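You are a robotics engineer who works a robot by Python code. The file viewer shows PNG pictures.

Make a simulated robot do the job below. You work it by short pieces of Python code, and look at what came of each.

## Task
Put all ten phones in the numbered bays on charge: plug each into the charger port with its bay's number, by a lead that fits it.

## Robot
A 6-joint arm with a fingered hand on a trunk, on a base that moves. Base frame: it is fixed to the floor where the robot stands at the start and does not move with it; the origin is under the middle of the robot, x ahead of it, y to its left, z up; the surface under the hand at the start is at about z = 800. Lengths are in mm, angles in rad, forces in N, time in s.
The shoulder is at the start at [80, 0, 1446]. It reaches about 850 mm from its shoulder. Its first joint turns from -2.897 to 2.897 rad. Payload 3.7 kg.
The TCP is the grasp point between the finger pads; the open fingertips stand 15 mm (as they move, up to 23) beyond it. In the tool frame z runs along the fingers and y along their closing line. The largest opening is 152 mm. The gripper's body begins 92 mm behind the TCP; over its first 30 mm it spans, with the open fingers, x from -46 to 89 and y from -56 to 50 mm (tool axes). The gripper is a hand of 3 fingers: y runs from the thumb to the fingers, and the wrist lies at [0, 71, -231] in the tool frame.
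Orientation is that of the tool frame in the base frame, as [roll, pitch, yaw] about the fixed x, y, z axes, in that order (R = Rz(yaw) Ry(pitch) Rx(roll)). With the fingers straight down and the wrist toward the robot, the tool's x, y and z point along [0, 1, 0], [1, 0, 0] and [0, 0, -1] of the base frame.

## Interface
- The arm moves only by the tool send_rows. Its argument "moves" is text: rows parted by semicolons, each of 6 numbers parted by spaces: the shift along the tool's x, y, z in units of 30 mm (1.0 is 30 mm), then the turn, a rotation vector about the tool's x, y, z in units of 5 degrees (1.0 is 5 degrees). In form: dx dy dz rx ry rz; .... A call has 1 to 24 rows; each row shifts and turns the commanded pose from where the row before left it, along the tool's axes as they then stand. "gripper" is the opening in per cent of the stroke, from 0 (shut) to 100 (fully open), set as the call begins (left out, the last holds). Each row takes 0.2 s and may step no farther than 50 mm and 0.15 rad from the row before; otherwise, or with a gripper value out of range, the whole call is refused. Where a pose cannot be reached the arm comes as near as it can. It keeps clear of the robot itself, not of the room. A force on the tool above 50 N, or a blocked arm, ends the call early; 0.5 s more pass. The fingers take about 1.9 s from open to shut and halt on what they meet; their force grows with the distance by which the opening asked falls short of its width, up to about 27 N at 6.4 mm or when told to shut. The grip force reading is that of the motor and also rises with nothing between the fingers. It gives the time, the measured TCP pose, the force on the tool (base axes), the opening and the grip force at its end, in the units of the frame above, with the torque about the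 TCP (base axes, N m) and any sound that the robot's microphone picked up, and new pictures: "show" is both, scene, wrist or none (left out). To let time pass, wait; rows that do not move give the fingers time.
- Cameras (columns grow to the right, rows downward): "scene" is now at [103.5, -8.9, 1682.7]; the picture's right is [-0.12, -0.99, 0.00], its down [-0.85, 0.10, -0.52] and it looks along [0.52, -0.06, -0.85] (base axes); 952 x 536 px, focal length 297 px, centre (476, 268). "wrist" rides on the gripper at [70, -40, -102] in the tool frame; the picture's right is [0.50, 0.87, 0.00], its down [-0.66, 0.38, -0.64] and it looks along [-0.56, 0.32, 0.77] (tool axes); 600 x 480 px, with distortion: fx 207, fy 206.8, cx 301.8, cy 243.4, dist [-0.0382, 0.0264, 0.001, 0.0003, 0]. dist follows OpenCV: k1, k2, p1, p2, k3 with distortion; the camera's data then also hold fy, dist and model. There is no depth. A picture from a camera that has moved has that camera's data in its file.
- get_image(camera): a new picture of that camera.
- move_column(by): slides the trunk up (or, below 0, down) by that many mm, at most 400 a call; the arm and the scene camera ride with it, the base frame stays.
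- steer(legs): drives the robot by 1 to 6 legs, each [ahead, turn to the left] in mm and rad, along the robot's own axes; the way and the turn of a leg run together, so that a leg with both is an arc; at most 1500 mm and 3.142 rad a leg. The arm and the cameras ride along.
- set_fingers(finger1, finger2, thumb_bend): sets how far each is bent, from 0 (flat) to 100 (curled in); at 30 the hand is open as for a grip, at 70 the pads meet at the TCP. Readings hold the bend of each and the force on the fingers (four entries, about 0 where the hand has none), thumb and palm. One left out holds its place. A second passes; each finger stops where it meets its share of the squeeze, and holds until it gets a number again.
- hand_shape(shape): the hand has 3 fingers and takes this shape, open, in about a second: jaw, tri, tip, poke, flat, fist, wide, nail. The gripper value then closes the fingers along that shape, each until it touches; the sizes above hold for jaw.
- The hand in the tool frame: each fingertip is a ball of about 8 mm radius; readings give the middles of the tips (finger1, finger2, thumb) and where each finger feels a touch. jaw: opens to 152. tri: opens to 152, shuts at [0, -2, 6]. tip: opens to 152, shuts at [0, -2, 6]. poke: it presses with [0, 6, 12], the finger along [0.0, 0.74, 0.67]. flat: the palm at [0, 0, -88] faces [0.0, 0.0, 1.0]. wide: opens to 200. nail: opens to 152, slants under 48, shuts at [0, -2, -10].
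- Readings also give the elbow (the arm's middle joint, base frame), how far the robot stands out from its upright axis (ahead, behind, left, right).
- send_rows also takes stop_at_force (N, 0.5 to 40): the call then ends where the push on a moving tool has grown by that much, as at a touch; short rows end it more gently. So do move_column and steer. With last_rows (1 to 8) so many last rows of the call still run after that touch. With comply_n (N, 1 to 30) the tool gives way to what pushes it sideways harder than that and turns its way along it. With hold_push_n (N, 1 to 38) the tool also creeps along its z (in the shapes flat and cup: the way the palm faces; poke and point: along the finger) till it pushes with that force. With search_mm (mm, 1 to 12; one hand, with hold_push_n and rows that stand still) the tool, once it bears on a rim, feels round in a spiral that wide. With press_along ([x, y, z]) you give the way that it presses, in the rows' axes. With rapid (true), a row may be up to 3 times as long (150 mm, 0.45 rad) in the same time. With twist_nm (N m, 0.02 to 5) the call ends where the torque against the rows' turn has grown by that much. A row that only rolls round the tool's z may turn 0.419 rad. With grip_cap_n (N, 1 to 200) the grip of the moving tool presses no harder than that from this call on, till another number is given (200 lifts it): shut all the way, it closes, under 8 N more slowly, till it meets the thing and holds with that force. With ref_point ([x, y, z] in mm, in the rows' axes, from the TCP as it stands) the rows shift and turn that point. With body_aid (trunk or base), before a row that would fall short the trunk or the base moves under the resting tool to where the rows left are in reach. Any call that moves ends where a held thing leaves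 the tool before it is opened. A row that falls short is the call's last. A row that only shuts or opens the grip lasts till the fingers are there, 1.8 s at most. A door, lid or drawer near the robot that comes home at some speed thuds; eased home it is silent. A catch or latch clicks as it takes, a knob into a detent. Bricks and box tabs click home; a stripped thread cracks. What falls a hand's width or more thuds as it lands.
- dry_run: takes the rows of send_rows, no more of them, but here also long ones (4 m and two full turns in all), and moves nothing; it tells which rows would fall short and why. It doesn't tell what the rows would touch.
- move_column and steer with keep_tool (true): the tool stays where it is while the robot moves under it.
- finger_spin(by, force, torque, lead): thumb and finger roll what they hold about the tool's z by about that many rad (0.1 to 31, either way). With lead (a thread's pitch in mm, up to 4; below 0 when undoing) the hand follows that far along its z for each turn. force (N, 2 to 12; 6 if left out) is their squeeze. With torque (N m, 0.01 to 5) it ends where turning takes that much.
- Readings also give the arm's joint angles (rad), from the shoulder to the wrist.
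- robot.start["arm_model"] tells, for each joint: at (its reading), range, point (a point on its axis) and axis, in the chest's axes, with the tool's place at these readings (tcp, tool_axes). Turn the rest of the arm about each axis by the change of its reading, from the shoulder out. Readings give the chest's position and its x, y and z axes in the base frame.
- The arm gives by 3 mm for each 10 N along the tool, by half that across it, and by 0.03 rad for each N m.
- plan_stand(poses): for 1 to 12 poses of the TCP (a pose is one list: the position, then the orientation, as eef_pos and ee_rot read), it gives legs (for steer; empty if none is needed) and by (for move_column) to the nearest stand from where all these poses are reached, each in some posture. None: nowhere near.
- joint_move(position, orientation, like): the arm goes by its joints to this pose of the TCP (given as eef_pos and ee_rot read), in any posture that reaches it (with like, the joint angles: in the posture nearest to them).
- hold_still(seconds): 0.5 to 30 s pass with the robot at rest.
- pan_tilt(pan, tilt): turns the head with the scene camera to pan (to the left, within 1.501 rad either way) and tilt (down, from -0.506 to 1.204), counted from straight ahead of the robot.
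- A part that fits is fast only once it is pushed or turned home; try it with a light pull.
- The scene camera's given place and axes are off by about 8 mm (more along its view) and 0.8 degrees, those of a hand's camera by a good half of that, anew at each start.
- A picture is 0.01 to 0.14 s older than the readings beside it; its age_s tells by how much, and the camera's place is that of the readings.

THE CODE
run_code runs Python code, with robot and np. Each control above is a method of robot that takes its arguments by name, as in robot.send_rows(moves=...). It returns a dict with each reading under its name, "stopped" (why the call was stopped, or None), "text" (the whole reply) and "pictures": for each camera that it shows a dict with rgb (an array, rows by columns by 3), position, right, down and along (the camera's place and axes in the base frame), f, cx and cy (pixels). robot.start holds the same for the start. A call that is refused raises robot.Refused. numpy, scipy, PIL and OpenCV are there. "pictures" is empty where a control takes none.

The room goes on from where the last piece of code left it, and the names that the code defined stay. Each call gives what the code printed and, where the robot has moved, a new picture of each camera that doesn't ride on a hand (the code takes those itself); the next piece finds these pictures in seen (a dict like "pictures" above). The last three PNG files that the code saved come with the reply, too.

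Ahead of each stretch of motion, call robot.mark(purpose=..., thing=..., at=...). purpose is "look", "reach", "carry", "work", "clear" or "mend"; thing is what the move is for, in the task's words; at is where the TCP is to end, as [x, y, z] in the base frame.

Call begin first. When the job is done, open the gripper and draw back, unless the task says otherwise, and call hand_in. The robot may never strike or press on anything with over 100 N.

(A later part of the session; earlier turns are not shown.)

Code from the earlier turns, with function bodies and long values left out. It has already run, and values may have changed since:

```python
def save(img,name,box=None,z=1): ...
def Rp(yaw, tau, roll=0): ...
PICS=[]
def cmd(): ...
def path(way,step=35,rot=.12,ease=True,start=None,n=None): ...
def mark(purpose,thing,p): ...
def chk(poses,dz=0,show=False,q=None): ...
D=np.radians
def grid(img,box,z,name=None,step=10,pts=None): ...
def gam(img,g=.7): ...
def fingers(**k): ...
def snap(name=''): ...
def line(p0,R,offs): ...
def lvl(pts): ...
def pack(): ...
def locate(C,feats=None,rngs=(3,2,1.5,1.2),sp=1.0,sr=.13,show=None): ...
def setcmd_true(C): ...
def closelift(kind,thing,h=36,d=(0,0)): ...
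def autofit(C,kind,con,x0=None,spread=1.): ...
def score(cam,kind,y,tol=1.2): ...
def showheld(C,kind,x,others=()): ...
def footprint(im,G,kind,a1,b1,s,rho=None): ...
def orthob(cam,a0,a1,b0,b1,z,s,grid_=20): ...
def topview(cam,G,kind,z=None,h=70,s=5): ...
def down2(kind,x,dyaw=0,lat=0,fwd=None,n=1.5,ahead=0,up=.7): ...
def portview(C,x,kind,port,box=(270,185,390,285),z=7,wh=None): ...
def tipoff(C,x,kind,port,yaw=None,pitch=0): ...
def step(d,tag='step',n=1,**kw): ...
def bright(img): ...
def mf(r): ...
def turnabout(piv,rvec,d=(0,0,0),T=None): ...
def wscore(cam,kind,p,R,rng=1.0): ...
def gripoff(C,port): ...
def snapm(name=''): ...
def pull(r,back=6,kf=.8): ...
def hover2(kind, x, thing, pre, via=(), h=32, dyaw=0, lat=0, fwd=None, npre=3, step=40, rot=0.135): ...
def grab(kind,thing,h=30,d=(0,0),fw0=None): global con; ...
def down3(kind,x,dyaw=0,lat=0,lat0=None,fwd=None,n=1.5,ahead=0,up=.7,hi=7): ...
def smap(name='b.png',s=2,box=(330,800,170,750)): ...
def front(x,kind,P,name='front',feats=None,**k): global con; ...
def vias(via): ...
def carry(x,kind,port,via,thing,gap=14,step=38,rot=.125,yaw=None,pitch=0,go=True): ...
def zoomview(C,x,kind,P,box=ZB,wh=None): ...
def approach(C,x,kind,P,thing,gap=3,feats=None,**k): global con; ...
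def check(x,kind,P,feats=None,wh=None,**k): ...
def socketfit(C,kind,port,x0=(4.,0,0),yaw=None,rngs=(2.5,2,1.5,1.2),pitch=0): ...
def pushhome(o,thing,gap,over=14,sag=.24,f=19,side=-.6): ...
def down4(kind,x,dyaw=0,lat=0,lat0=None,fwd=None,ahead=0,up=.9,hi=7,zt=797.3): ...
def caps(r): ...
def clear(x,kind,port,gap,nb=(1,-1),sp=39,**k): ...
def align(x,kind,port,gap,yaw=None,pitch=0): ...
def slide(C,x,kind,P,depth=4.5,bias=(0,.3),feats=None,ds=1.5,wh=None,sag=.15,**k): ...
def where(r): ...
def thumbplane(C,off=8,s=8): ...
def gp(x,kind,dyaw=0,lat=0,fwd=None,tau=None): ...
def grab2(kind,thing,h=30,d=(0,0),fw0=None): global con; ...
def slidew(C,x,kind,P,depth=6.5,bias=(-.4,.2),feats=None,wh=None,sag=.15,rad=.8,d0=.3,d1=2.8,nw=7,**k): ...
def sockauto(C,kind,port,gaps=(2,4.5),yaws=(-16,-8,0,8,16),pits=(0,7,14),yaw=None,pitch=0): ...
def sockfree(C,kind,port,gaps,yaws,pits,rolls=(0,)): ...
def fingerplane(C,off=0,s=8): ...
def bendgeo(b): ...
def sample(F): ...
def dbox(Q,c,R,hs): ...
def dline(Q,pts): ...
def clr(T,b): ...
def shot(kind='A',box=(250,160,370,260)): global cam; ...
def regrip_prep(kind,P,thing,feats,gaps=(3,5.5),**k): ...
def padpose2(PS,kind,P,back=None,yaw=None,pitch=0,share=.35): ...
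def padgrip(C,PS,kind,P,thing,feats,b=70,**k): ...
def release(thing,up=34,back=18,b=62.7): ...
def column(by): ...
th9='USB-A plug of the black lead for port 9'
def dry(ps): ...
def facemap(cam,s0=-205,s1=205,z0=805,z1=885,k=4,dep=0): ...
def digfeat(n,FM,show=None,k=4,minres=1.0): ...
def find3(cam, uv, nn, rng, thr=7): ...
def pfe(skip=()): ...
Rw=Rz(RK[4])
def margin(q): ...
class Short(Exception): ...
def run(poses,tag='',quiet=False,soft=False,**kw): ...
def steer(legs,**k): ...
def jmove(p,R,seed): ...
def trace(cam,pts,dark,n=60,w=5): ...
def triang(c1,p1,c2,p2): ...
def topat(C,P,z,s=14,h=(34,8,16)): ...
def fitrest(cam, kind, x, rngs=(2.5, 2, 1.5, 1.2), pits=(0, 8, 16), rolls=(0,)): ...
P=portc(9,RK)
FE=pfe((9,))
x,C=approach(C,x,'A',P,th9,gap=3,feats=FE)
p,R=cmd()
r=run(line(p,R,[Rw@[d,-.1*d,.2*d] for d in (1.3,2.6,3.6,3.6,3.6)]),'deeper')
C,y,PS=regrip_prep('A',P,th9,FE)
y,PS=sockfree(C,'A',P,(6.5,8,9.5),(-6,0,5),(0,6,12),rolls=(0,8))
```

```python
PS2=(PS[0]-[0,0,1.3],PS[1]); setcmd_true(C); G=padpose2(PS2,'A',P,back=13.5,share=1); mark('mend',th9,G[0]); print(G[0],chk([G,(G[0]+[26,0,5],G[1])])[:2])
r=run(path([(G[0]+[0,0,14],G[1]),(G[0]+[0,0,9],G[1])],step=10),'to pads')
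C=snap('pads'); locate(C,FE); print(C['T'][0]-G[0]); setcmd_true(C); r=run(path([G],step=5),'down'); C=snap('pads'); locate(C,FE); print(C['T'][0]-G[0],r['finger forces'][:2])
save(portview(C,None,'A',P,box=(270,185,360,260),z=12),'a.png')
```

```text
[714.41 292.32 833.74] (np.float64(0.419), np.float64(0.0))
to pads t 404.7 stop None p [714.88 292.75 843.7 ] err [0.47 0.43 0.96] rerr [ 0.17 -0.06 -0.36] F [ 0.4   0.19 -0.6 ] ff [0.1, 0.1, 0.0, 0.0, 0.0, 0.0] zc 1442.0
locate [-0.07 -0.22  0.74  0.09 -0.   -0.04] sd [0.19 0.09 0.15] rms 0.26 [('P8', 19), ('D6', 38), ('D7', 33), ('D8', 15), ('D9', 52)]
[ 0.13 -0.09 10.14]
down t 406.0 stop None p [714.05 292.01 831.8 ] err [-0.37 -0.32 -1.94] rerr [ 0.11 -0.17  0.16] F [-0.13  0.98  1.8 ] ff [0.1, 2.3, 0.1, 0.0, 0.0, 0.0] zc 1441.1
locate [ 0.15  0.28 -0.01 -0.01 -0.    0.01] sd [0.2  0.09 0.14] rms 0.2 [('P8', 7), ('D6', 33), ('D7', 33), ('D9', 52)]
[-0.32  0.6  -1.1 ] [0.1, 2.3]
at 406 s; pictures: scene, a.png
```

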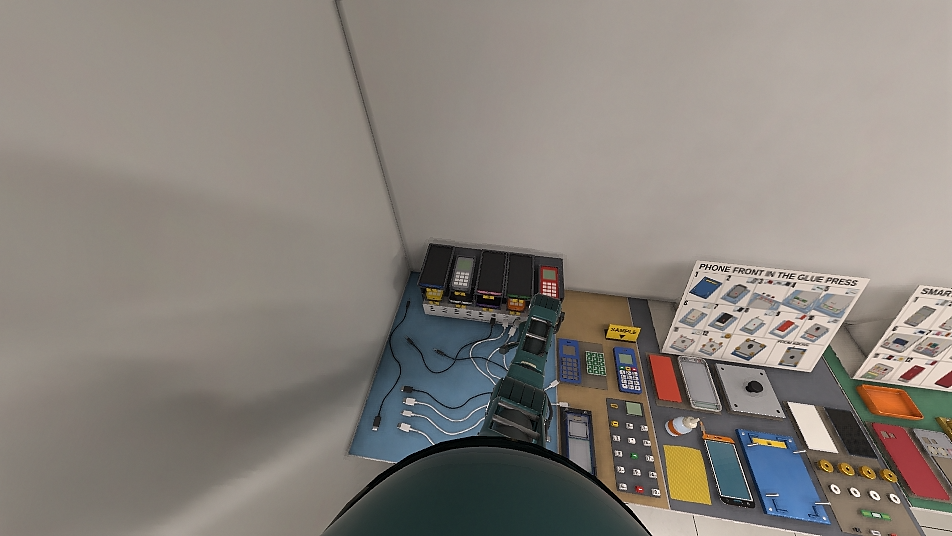

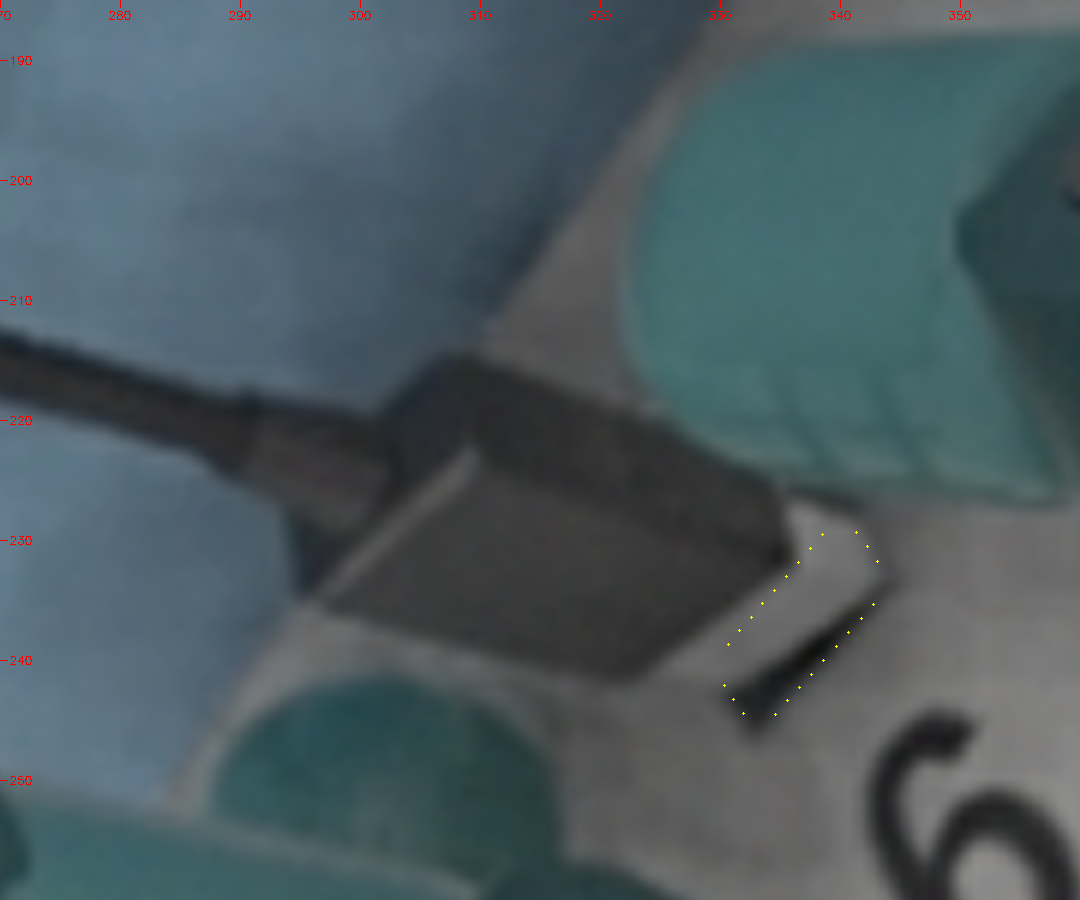

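```python
r=fingers(finger1=70,finger2=70); t=r.get('touch'); print(t and lvl(t),mf(r))
C=snap('pads'); locate(C,FE); print(gripoff(C,P) if t and t[0] and t[1] else None)
y,PS=sockfree(C,'A',P,(6.5,8.5),(-6,0,5),(0,6,12),rolls=(0,10))
```

```text
fingers None [67.0, 62.0, 100.0] [(12.5, 9.8), (20.5, 10.6), (-29.5, -40.4)] [6.0, 6.9, 0.0, 0.0, 0.1, 0.0]
[array([10.4,  4.7, -6.1]), array([ 13.4, -15. ,  -2.9])] [-0.47  0.57  0.8 ]
locate [-0.15 -0.45 -0.3  -0.01  0.    0.02] sd [0.19 0.09 0.13] rms 0.21 [('P8', 24), ('D6', 31), ('D7', 33), ('D8', 46), ('D9', 47)]
[-21.36  -4.3   -8.18]
[(np.float64(20.4), [5.7, -19.3, -2.7, 0.1, -0.0, 1.6]), (np.float64(20.0), [7.0, 2.3, -4.7, -0.1, 0.1, 5.4]), (np.float64(18.6), [7.2, 5.1, -3.6, -0.1, 0.2, 6.5]), (np.float64(17.3), [7.0, 1.6, -4.2, -0.1, 0.1, 3.9])]
at 408 s; pictures: scene, a.png
```

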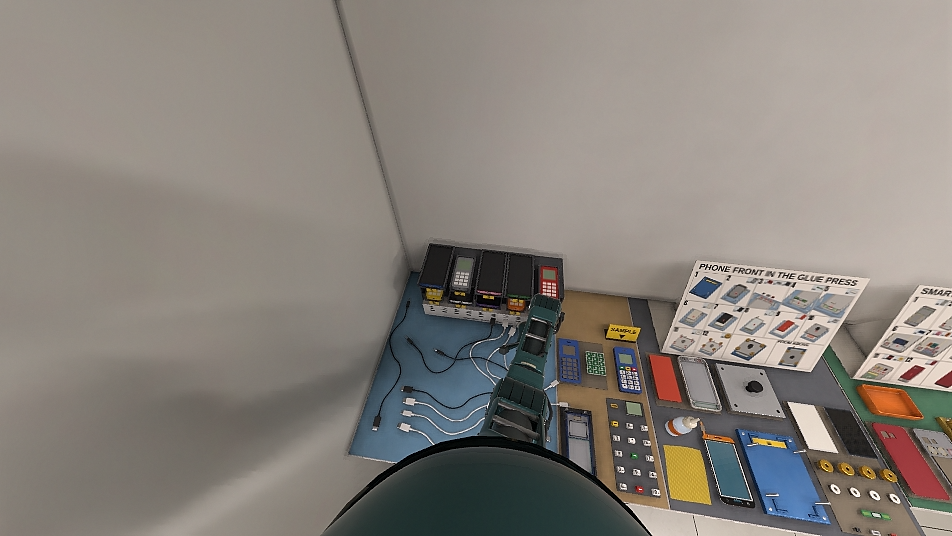

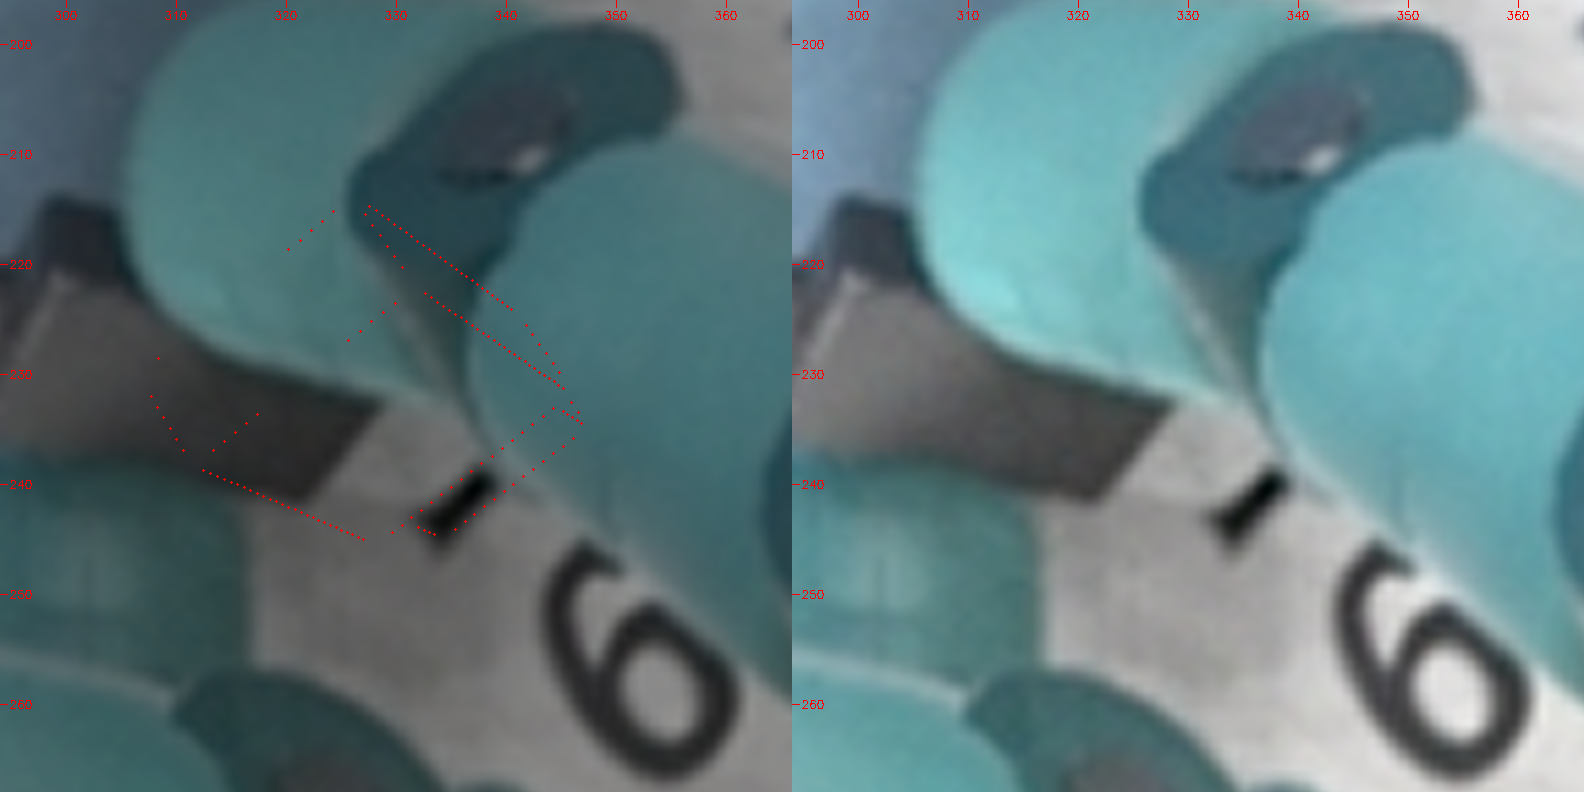

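```python
y,PS=sockfree(C,'A',P,(7,8.5),(8,14,20),(6,13,20),rolls=(-8,0,10)); save(grid(bright(C['rgb']),(260,190,360,270),11),'b.png')
```

```text
[(np.float64(31.1), [9.2, 7.7, 22.7, 0.5, -0.4, 7.9]), (np.float64(29.7), [9.2, 9.4, 23.7, 0.2, -0.3, 2.1]), (np.float64(28.1), [8.4, 12.8, 28.1, 0.0, 0.0, -1.4]), (np.float64(23.4), [8.3, 25.1, 29.2, -0.2, 0.1, -0.2])]
at 408 s; pictures: a.png, b.png
```

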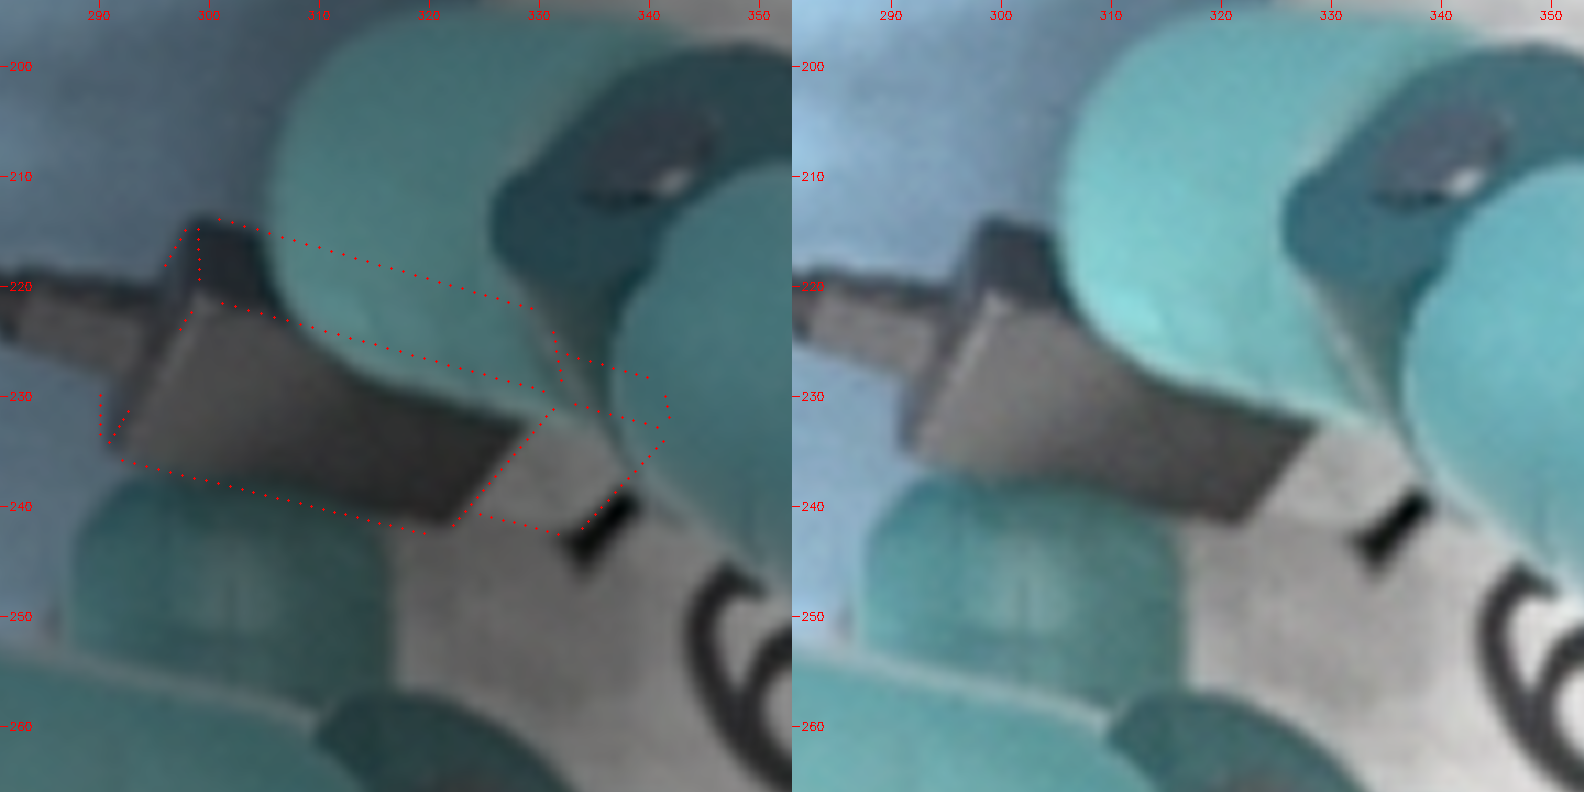

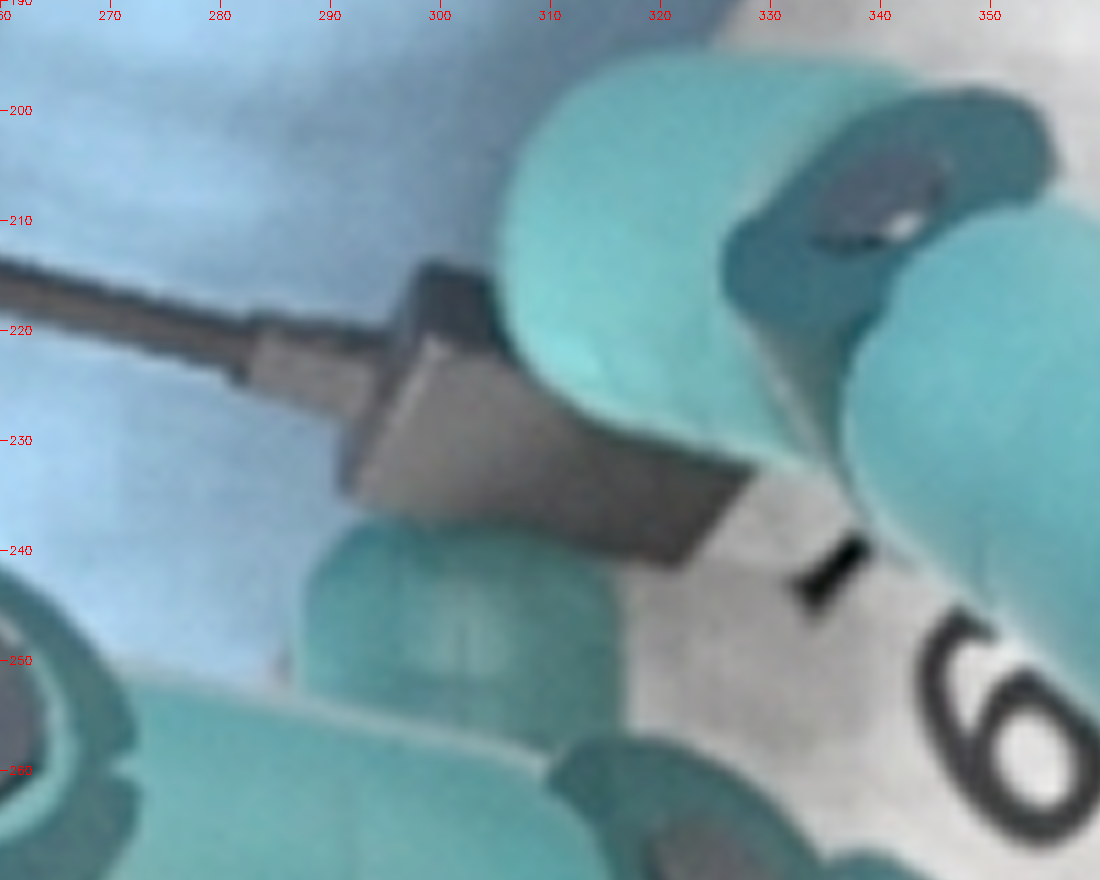

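```python
setcmd_true(C); p,R=cmd(); mark('work',th9,p+[12,3,9])
r=run(line(p,R,[Rw@d for d in ((1.2,.3,.5),(2.6,.6,1.2),(3.6,1.1,2.8),(4,1.7,4.6),(4.2,2.3,6.4),(4.4,2.8,8),(4.8,3,9),(4.8,3,9),(4.8,3,9))]),'level'); where(r); print(lvl(r['touch']))
C=snapm('in'); locate(C,FE); print(gripoff(C,P)); y,PS=sockfree(C,'A',P,(5,7,8.5),(0,7),(0,8,16),rolls=(0,))
```

```text
level t 409.5 stop None p [716.88 292.72 841.5 ] err [-1.44 -2.76  0.15] rerr [-0.04  0.33 -0.22] F [-4.6  -2.51 -1.2 ] ff [5.8, 7.4, 0.1, 0.0, 0.0, 0.0] zc 1441.9
F [-4.34 -2.59 -1.39] T [ 0.03  0.   -0.07] acts at y,z [-16.  -1.]
[array([ 9.5,  2.1, -5.3]), array([ 12.9, -14. ,  -4.8])]
locate [-0.54  0.56  0.64  0.   -0.01  0.03] sd [0.17 0.08 0.13] rms 0.2 [('P8', 24), ('D6', 45), ('D7', 33), ('D8', 54), ('D9', 34)]
[-19.41  -3.47   0.73]
[(np.float64(27.6), [6.1, 11.6, 3.3, 0.1, -0.1, 7.3]), (np.float64(25.9), [5.0, 13.3, 18.0, -0.0, 0.0, 0.1]), (np.float64(25.5), [6.4, 10.6, 1.9, 0.1, -0.1, 5.2]), (np.float64(24.9), [5.3, 12.7, 16.8, 0.0, 0.0, -0.2])]
at 410 s; pictures: scene, a.png
```

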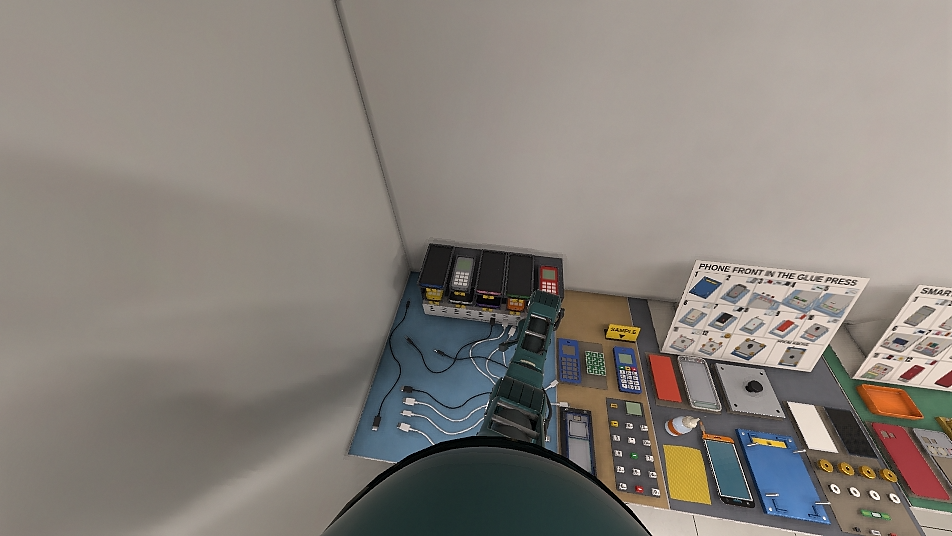

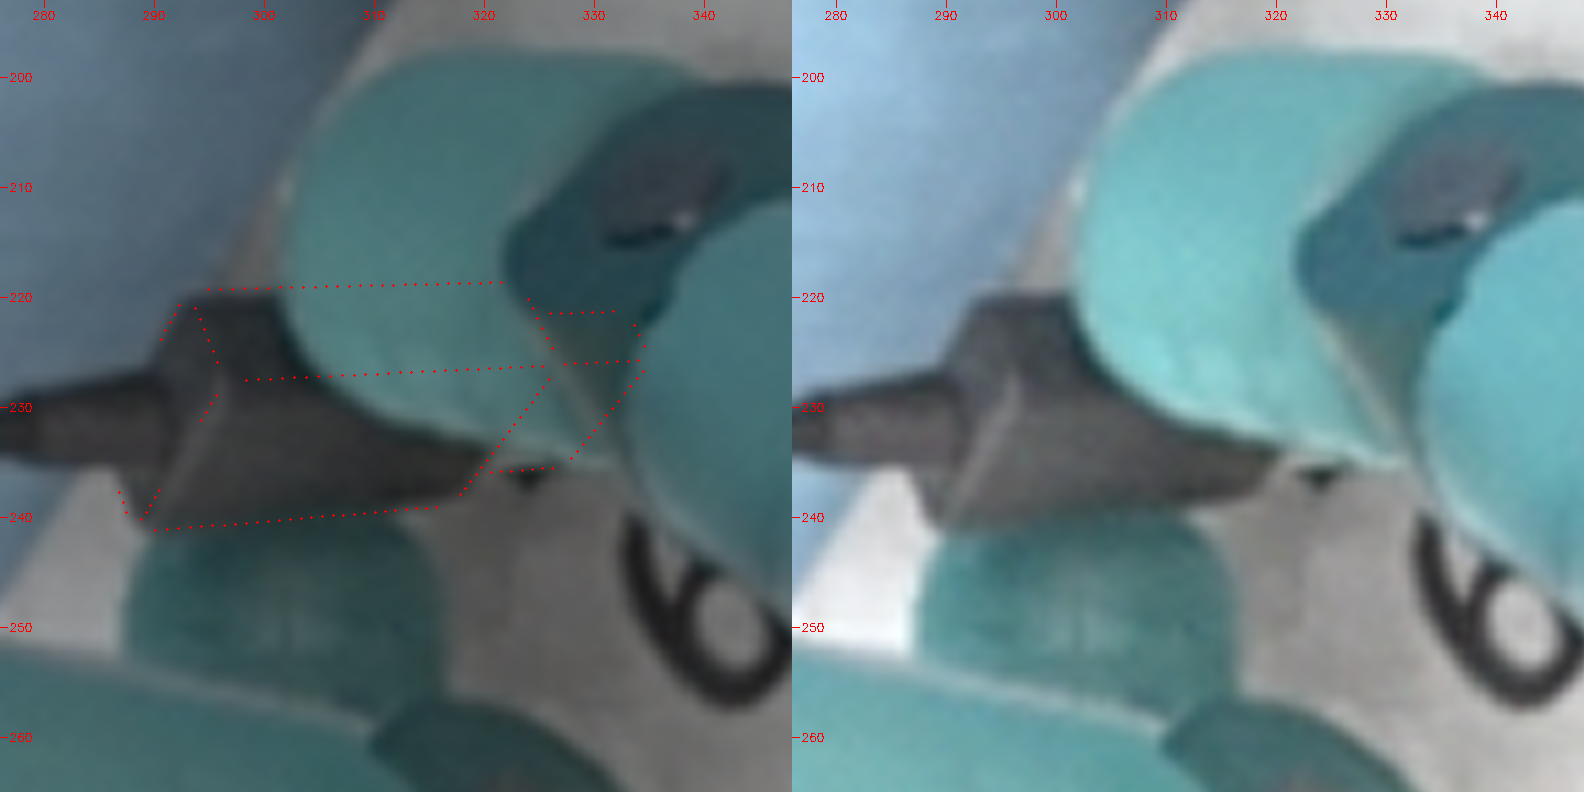

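```python
T0=cmd(); ps=[turnabout(P,[0,0,D(-6.5)*s],Rw@[1.5*s*s,0,-.3*s],T0) for s in (.25,.5,.75,1,1,1)]
r=run(ps,'straighten'); where(r); print(lvl(r['touch']))
C=snapm('in'); locate(C,FE); print(gripoff(C,P)); y,PS=sockfree(C,'A',P,(4,6,7.5),(0,5,10),(0,6),rolls=(0,))
```

```text
straighten t 410.8 stop None p [716.93 296.72 841.6 ] err [-3.53 -1.95  0.55] rerr [-0.14  0.18 -0.08] F [-5.9  -2.39 -1.2 ] ff [5.9, 7.5, 0.0, 0.0, 0.1, 0.0] zc 1441.9
F [-4.98 -2.51 -0.21] T [-0.05  0.04 -0.13] acts at y,z [-26.  -7.]
[array([ 9.6,  0.7, -6.1]), array([ 14.1, -14.5,  -5.7])]
locate [ 0.31  0.7   0.02 -0.02 -0.01  0.03] sd [0.19 0.09 0.15] rms 0.18 [('P8', 24), ('D6', 19), ('D7', 33), ('D8', 54), ('D9', 27)]
[-18.55  -2.33   0.08]
[(np.float64(25.7), [6.0, 11.3, 3.6, 0.1, -0.1, 8.2]), (np.float64(23.7), [5.8, 14.2, 6.0, 0.1, -0.1, 9.7]), (np.float64(23.5), [6.2, 9.8, 1.8, 0.2, -0.2, 7.4]), (np.float64(23.4), [6.2, 10.3, 2.1, 0.2, -0.2, 8.2])]
at 411 s; pictures: scene, a.png
```

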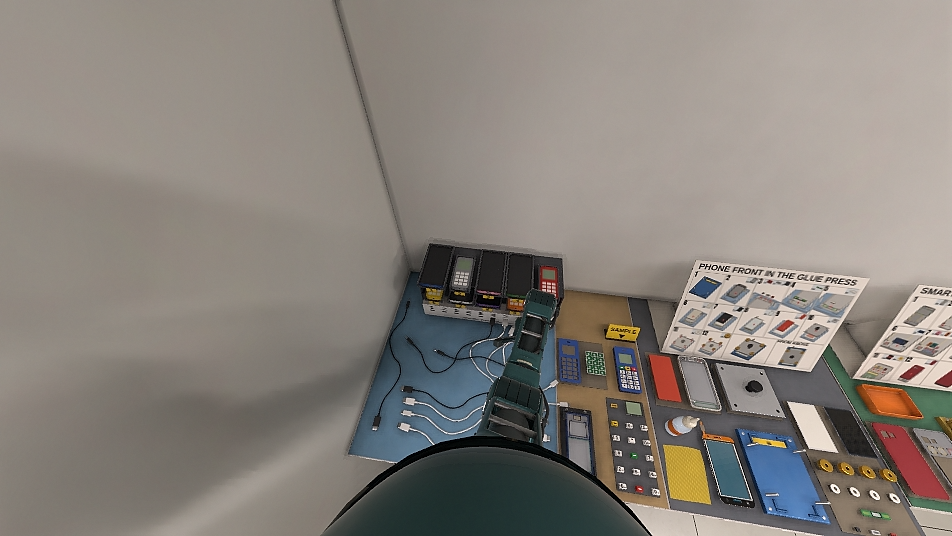

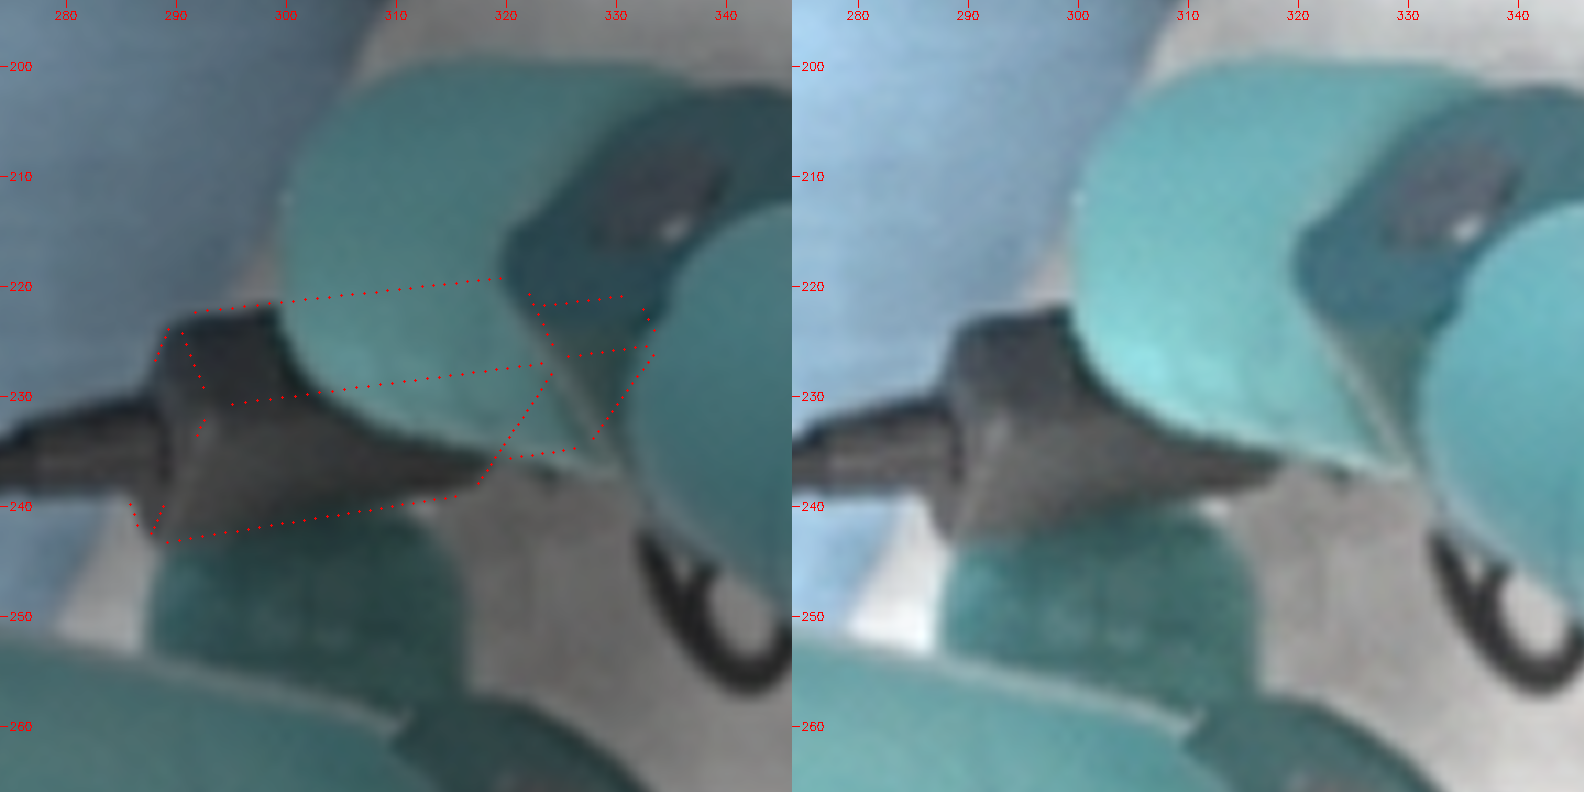

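```python
T0=cmd(); ax=PS[1][:,0]; ps=[turnabout(P,ax*D(-10)*s,Rw@[.5*s,0,0],T0) for s in (.25,.5,.75,1,1,1)]; print(chk(ps)[:2])
r=run(ps,'unroll'); where(r); print(lvl(r['touch']),r['bend'])
C=snapm('in'); locate(C,FE); print(gripoff(C,P)); y,PS=sockfree(C,'A',P,(4,6,7.5),(0,5,10),(0,6),rolls=(0,))
```

```text
(np.float64(0.411), np.float64(0.0))
unroll t 412.4 stop None p [720.47 300.31 840.4 ] err [-0.46  0.69  1.54] rerr [ 0.    0.12 -0.13] F [-1.14 -0.    0.  ] ff [2.8, 2.1, 0.1, 0.0, 0.0, 0.0] zc 1442.2
F [-1.33 -0.17  0.24] T [-0.04  0.01  0.01] acts at y,z [ 8. -6.]
[array([11.4,  0.1, -9.1]), array([ 14. , -11.2,  -9.5])] [71.0, 63.0, 100.0]
locate [-0.05 -0.79  0.34  0.01 -0.    0.02] sd [0.17 0.08 0.12] rms 0.24 [('P8', 24), ('D6', 23), ('D7', 33), ('D8', 45), ('D9', 38)]
[-13.86  -0.39  -2.97]
[(np.float64(18.5), [8.7, 5.7, 6.8, -0.1, 0.0, 1.0]), (np.float64(17.9), [7.6, 11.2, 8.1, -0.0, 0.0, 5.9]), (np.float64(17.9), [7.1, 10.3, 9.8, -0.0, -0.0, -0.4]), (np.float64(14.5), [5.0, 14.6, 0.9, 0.1, -0.0, -3.2])]
at 412 s; pictures: scene, a.png
```

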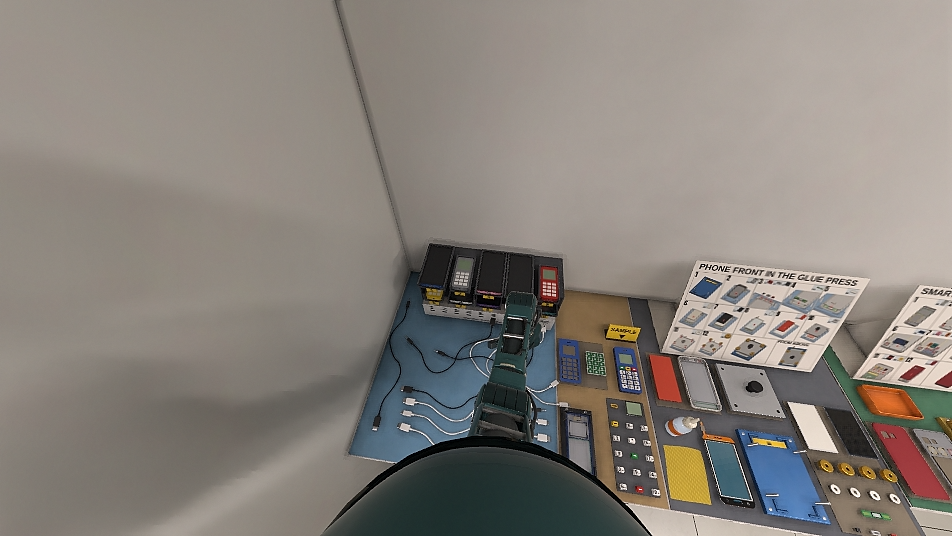

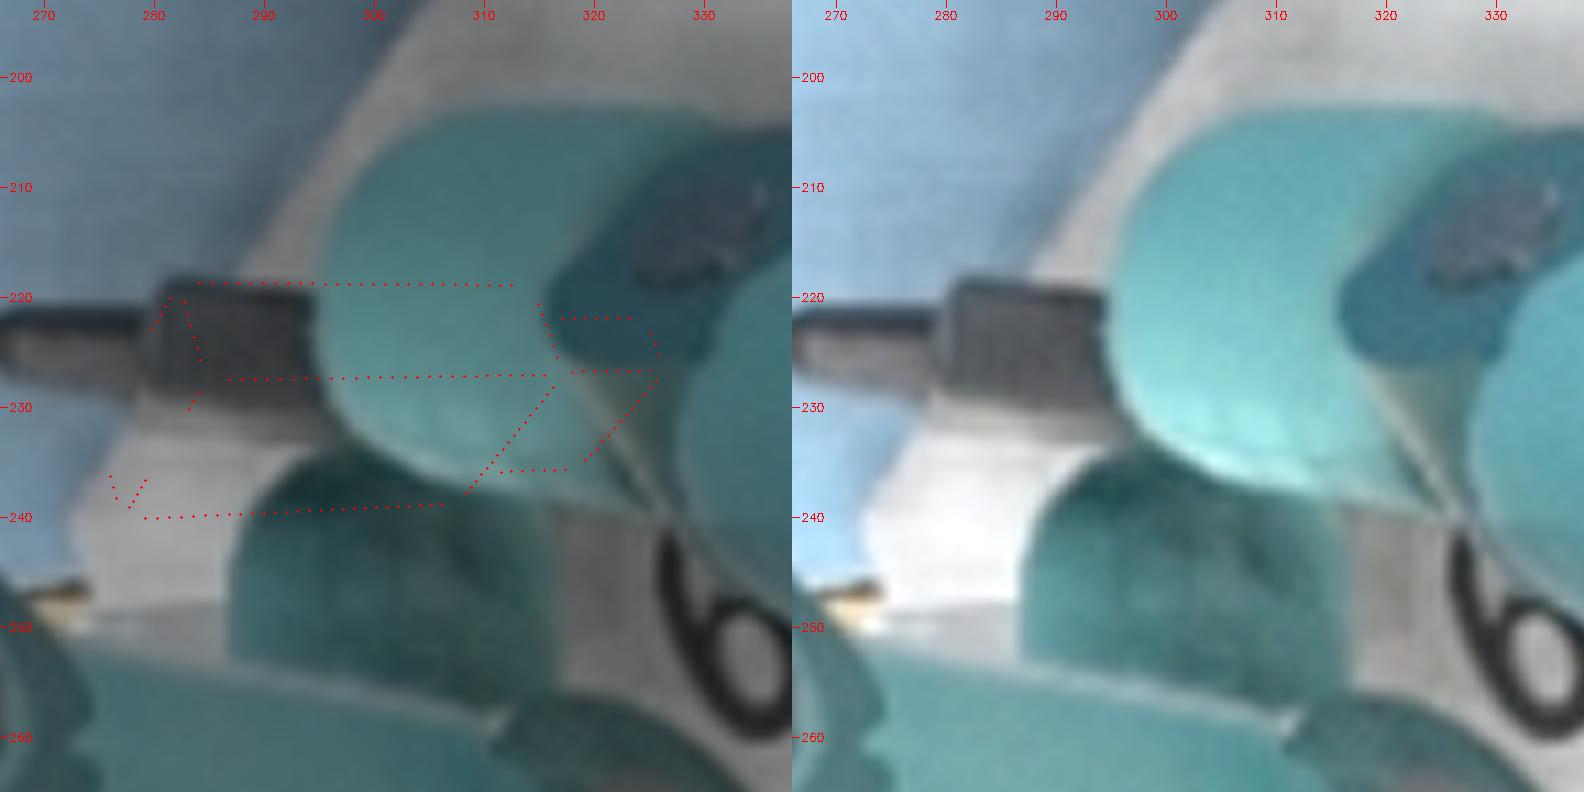

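```python
save(grid(bright(C['rgb']),(240,185,360,275),10),'b.png'); save(gam(C['rgb'],.8),'a.png',z=1.8); print(r['fingertips'],r['touch'])
```

```text
[[4.6, 1.6, 5.2], [-16.0, 9.5, 11.1], [0.3, 29.5, -41.7]] [[0.1, 5.3, 13.6], [-11.2, 7.4, 15.2], None]
at 412 s; pictures: b.png, a.png
```

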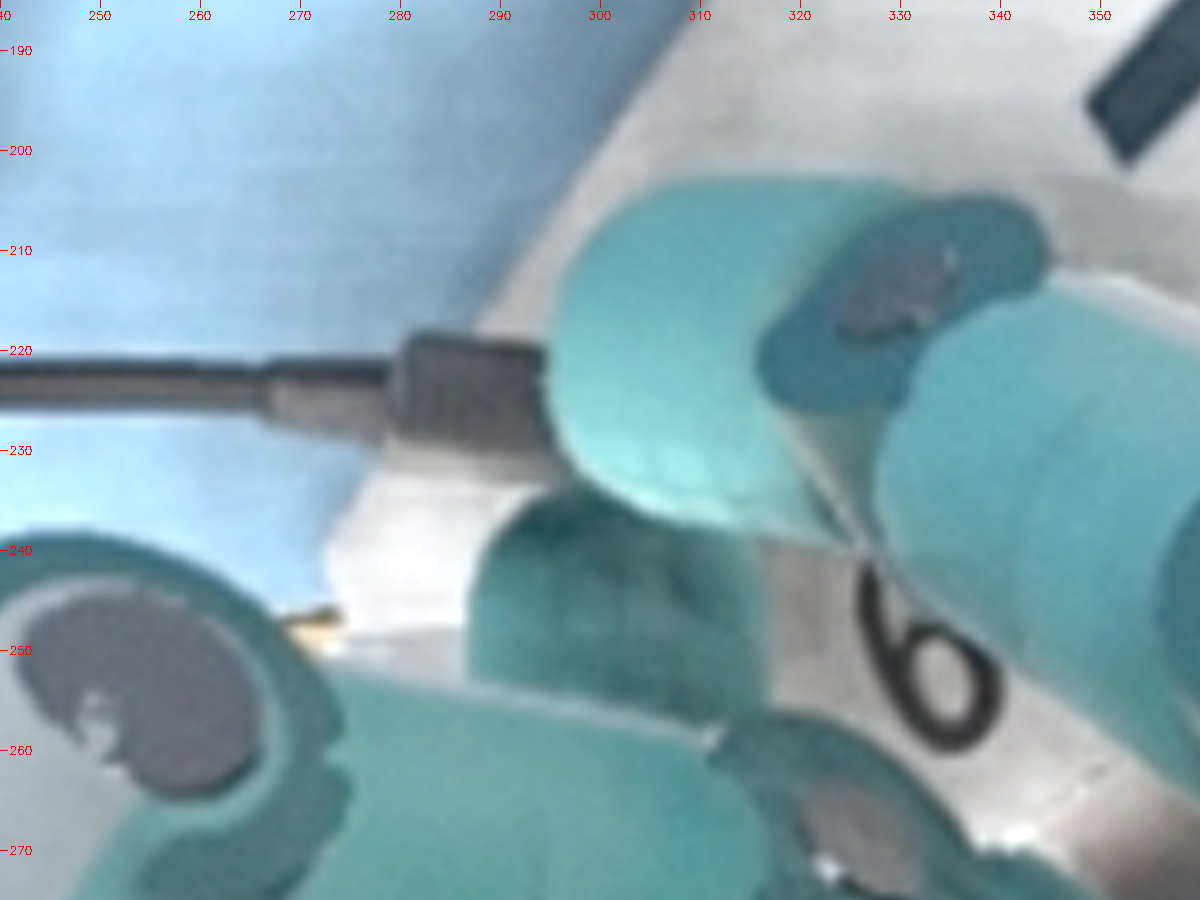

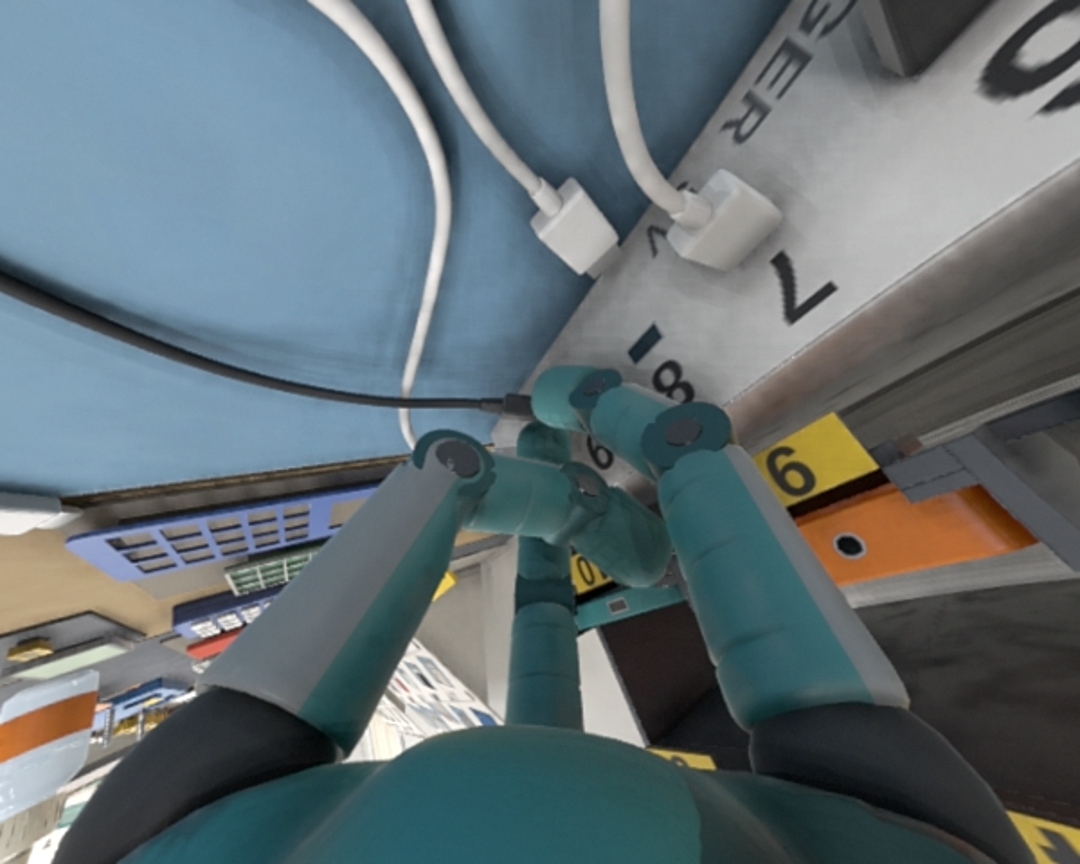

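```python
ids=[i for i,c in enumerate(PICS) if 394<c['r']['t']<401]; print([(i,PICS[i]['name'],PICS[i]['r']['t'],PICS[i]['r']['fingertips'][:2]) for i in ids])
ims=[grid(gam(PICS[i]['rgb'],.6),(280,212,350,267),11) for i in ids]; save(np.vstack([np.hstack(ims[:2]),np.hstack(ims[2:4])]),'a.png')
```

```text
[(162, 'front', 394.5, [[16.2, 8.4, -10.5], [-14.5, 7.5, -7.9]]), (163, 'near', 395.7, [[16.2, 8.4, -10.5], [-14.5, 7.5, -7.9]]), (164, 'in', 398.5, [[15.0, 9.2, -11.9], [-14.5, 7.5, -7.9]]), (165, 'in', 399.7, [[13.9, 7.6, -12.9], [-14.4, 9.0, -7.9]])]
at 412 s; pictures: a.png
```

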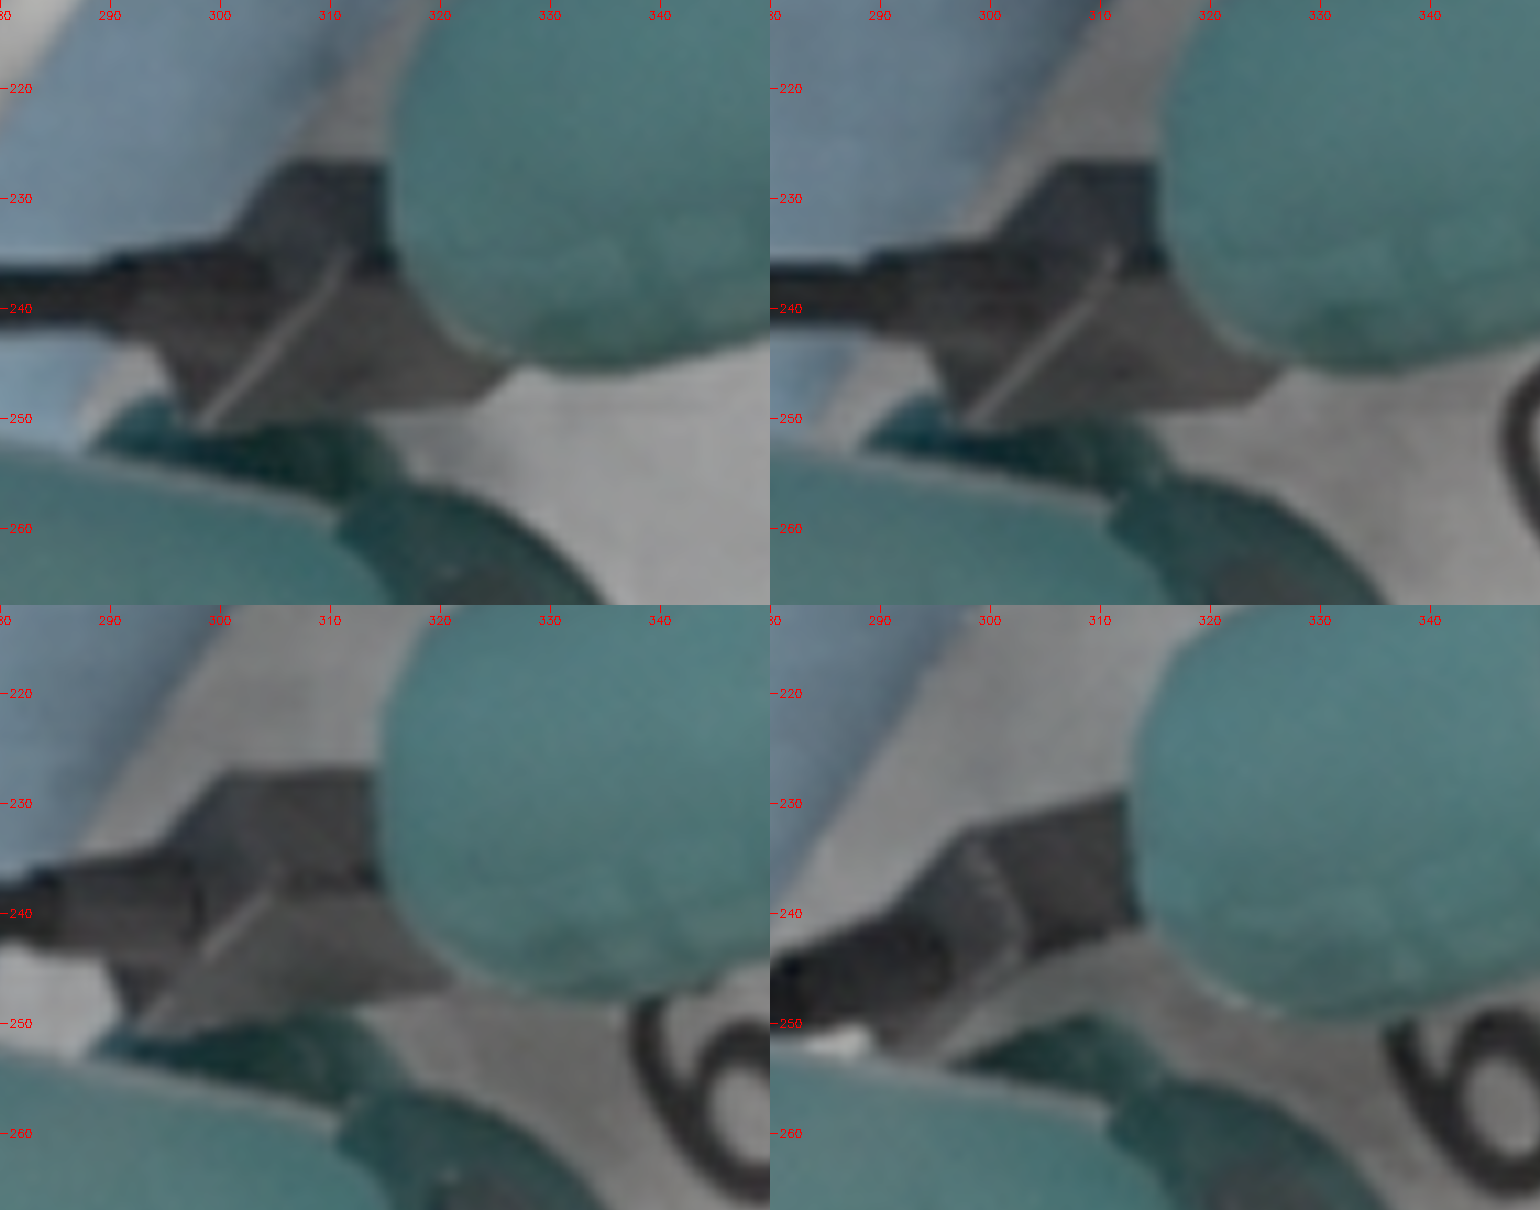

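```python
setcmd_true(C); p,R=cmd(); R1=Rp(D(-12),D(30),D(-10)); q=np.array([642,303,826.]); mark('mend',th9,q)
r=run(path([(p+[-12,0,2],R),(np.array([665,302,840.]),R1),(q,R1)],step=11),'back',soft=True); print(r.get('touch'))
C=snap('back'); save(gam(C['rgb'],.8),'a.png',z=1.8)
```

```text
back t 414.8 stop None p [642.69 303.68 825.5 ] err [ 0.69  0.68 -0.5 ] rerr [-0.21 -0.3   0.43] F [ 0.71 -0.55  1.5 ] ff [4.1, 3.3, 0.0, 0.0, 0.1, 0.0] zc 1442.2
[[1.2, 5.4, 15.1], [-7.8, 5.7, 15.2], None]
at 415 s; pictures: scene, a.png
```

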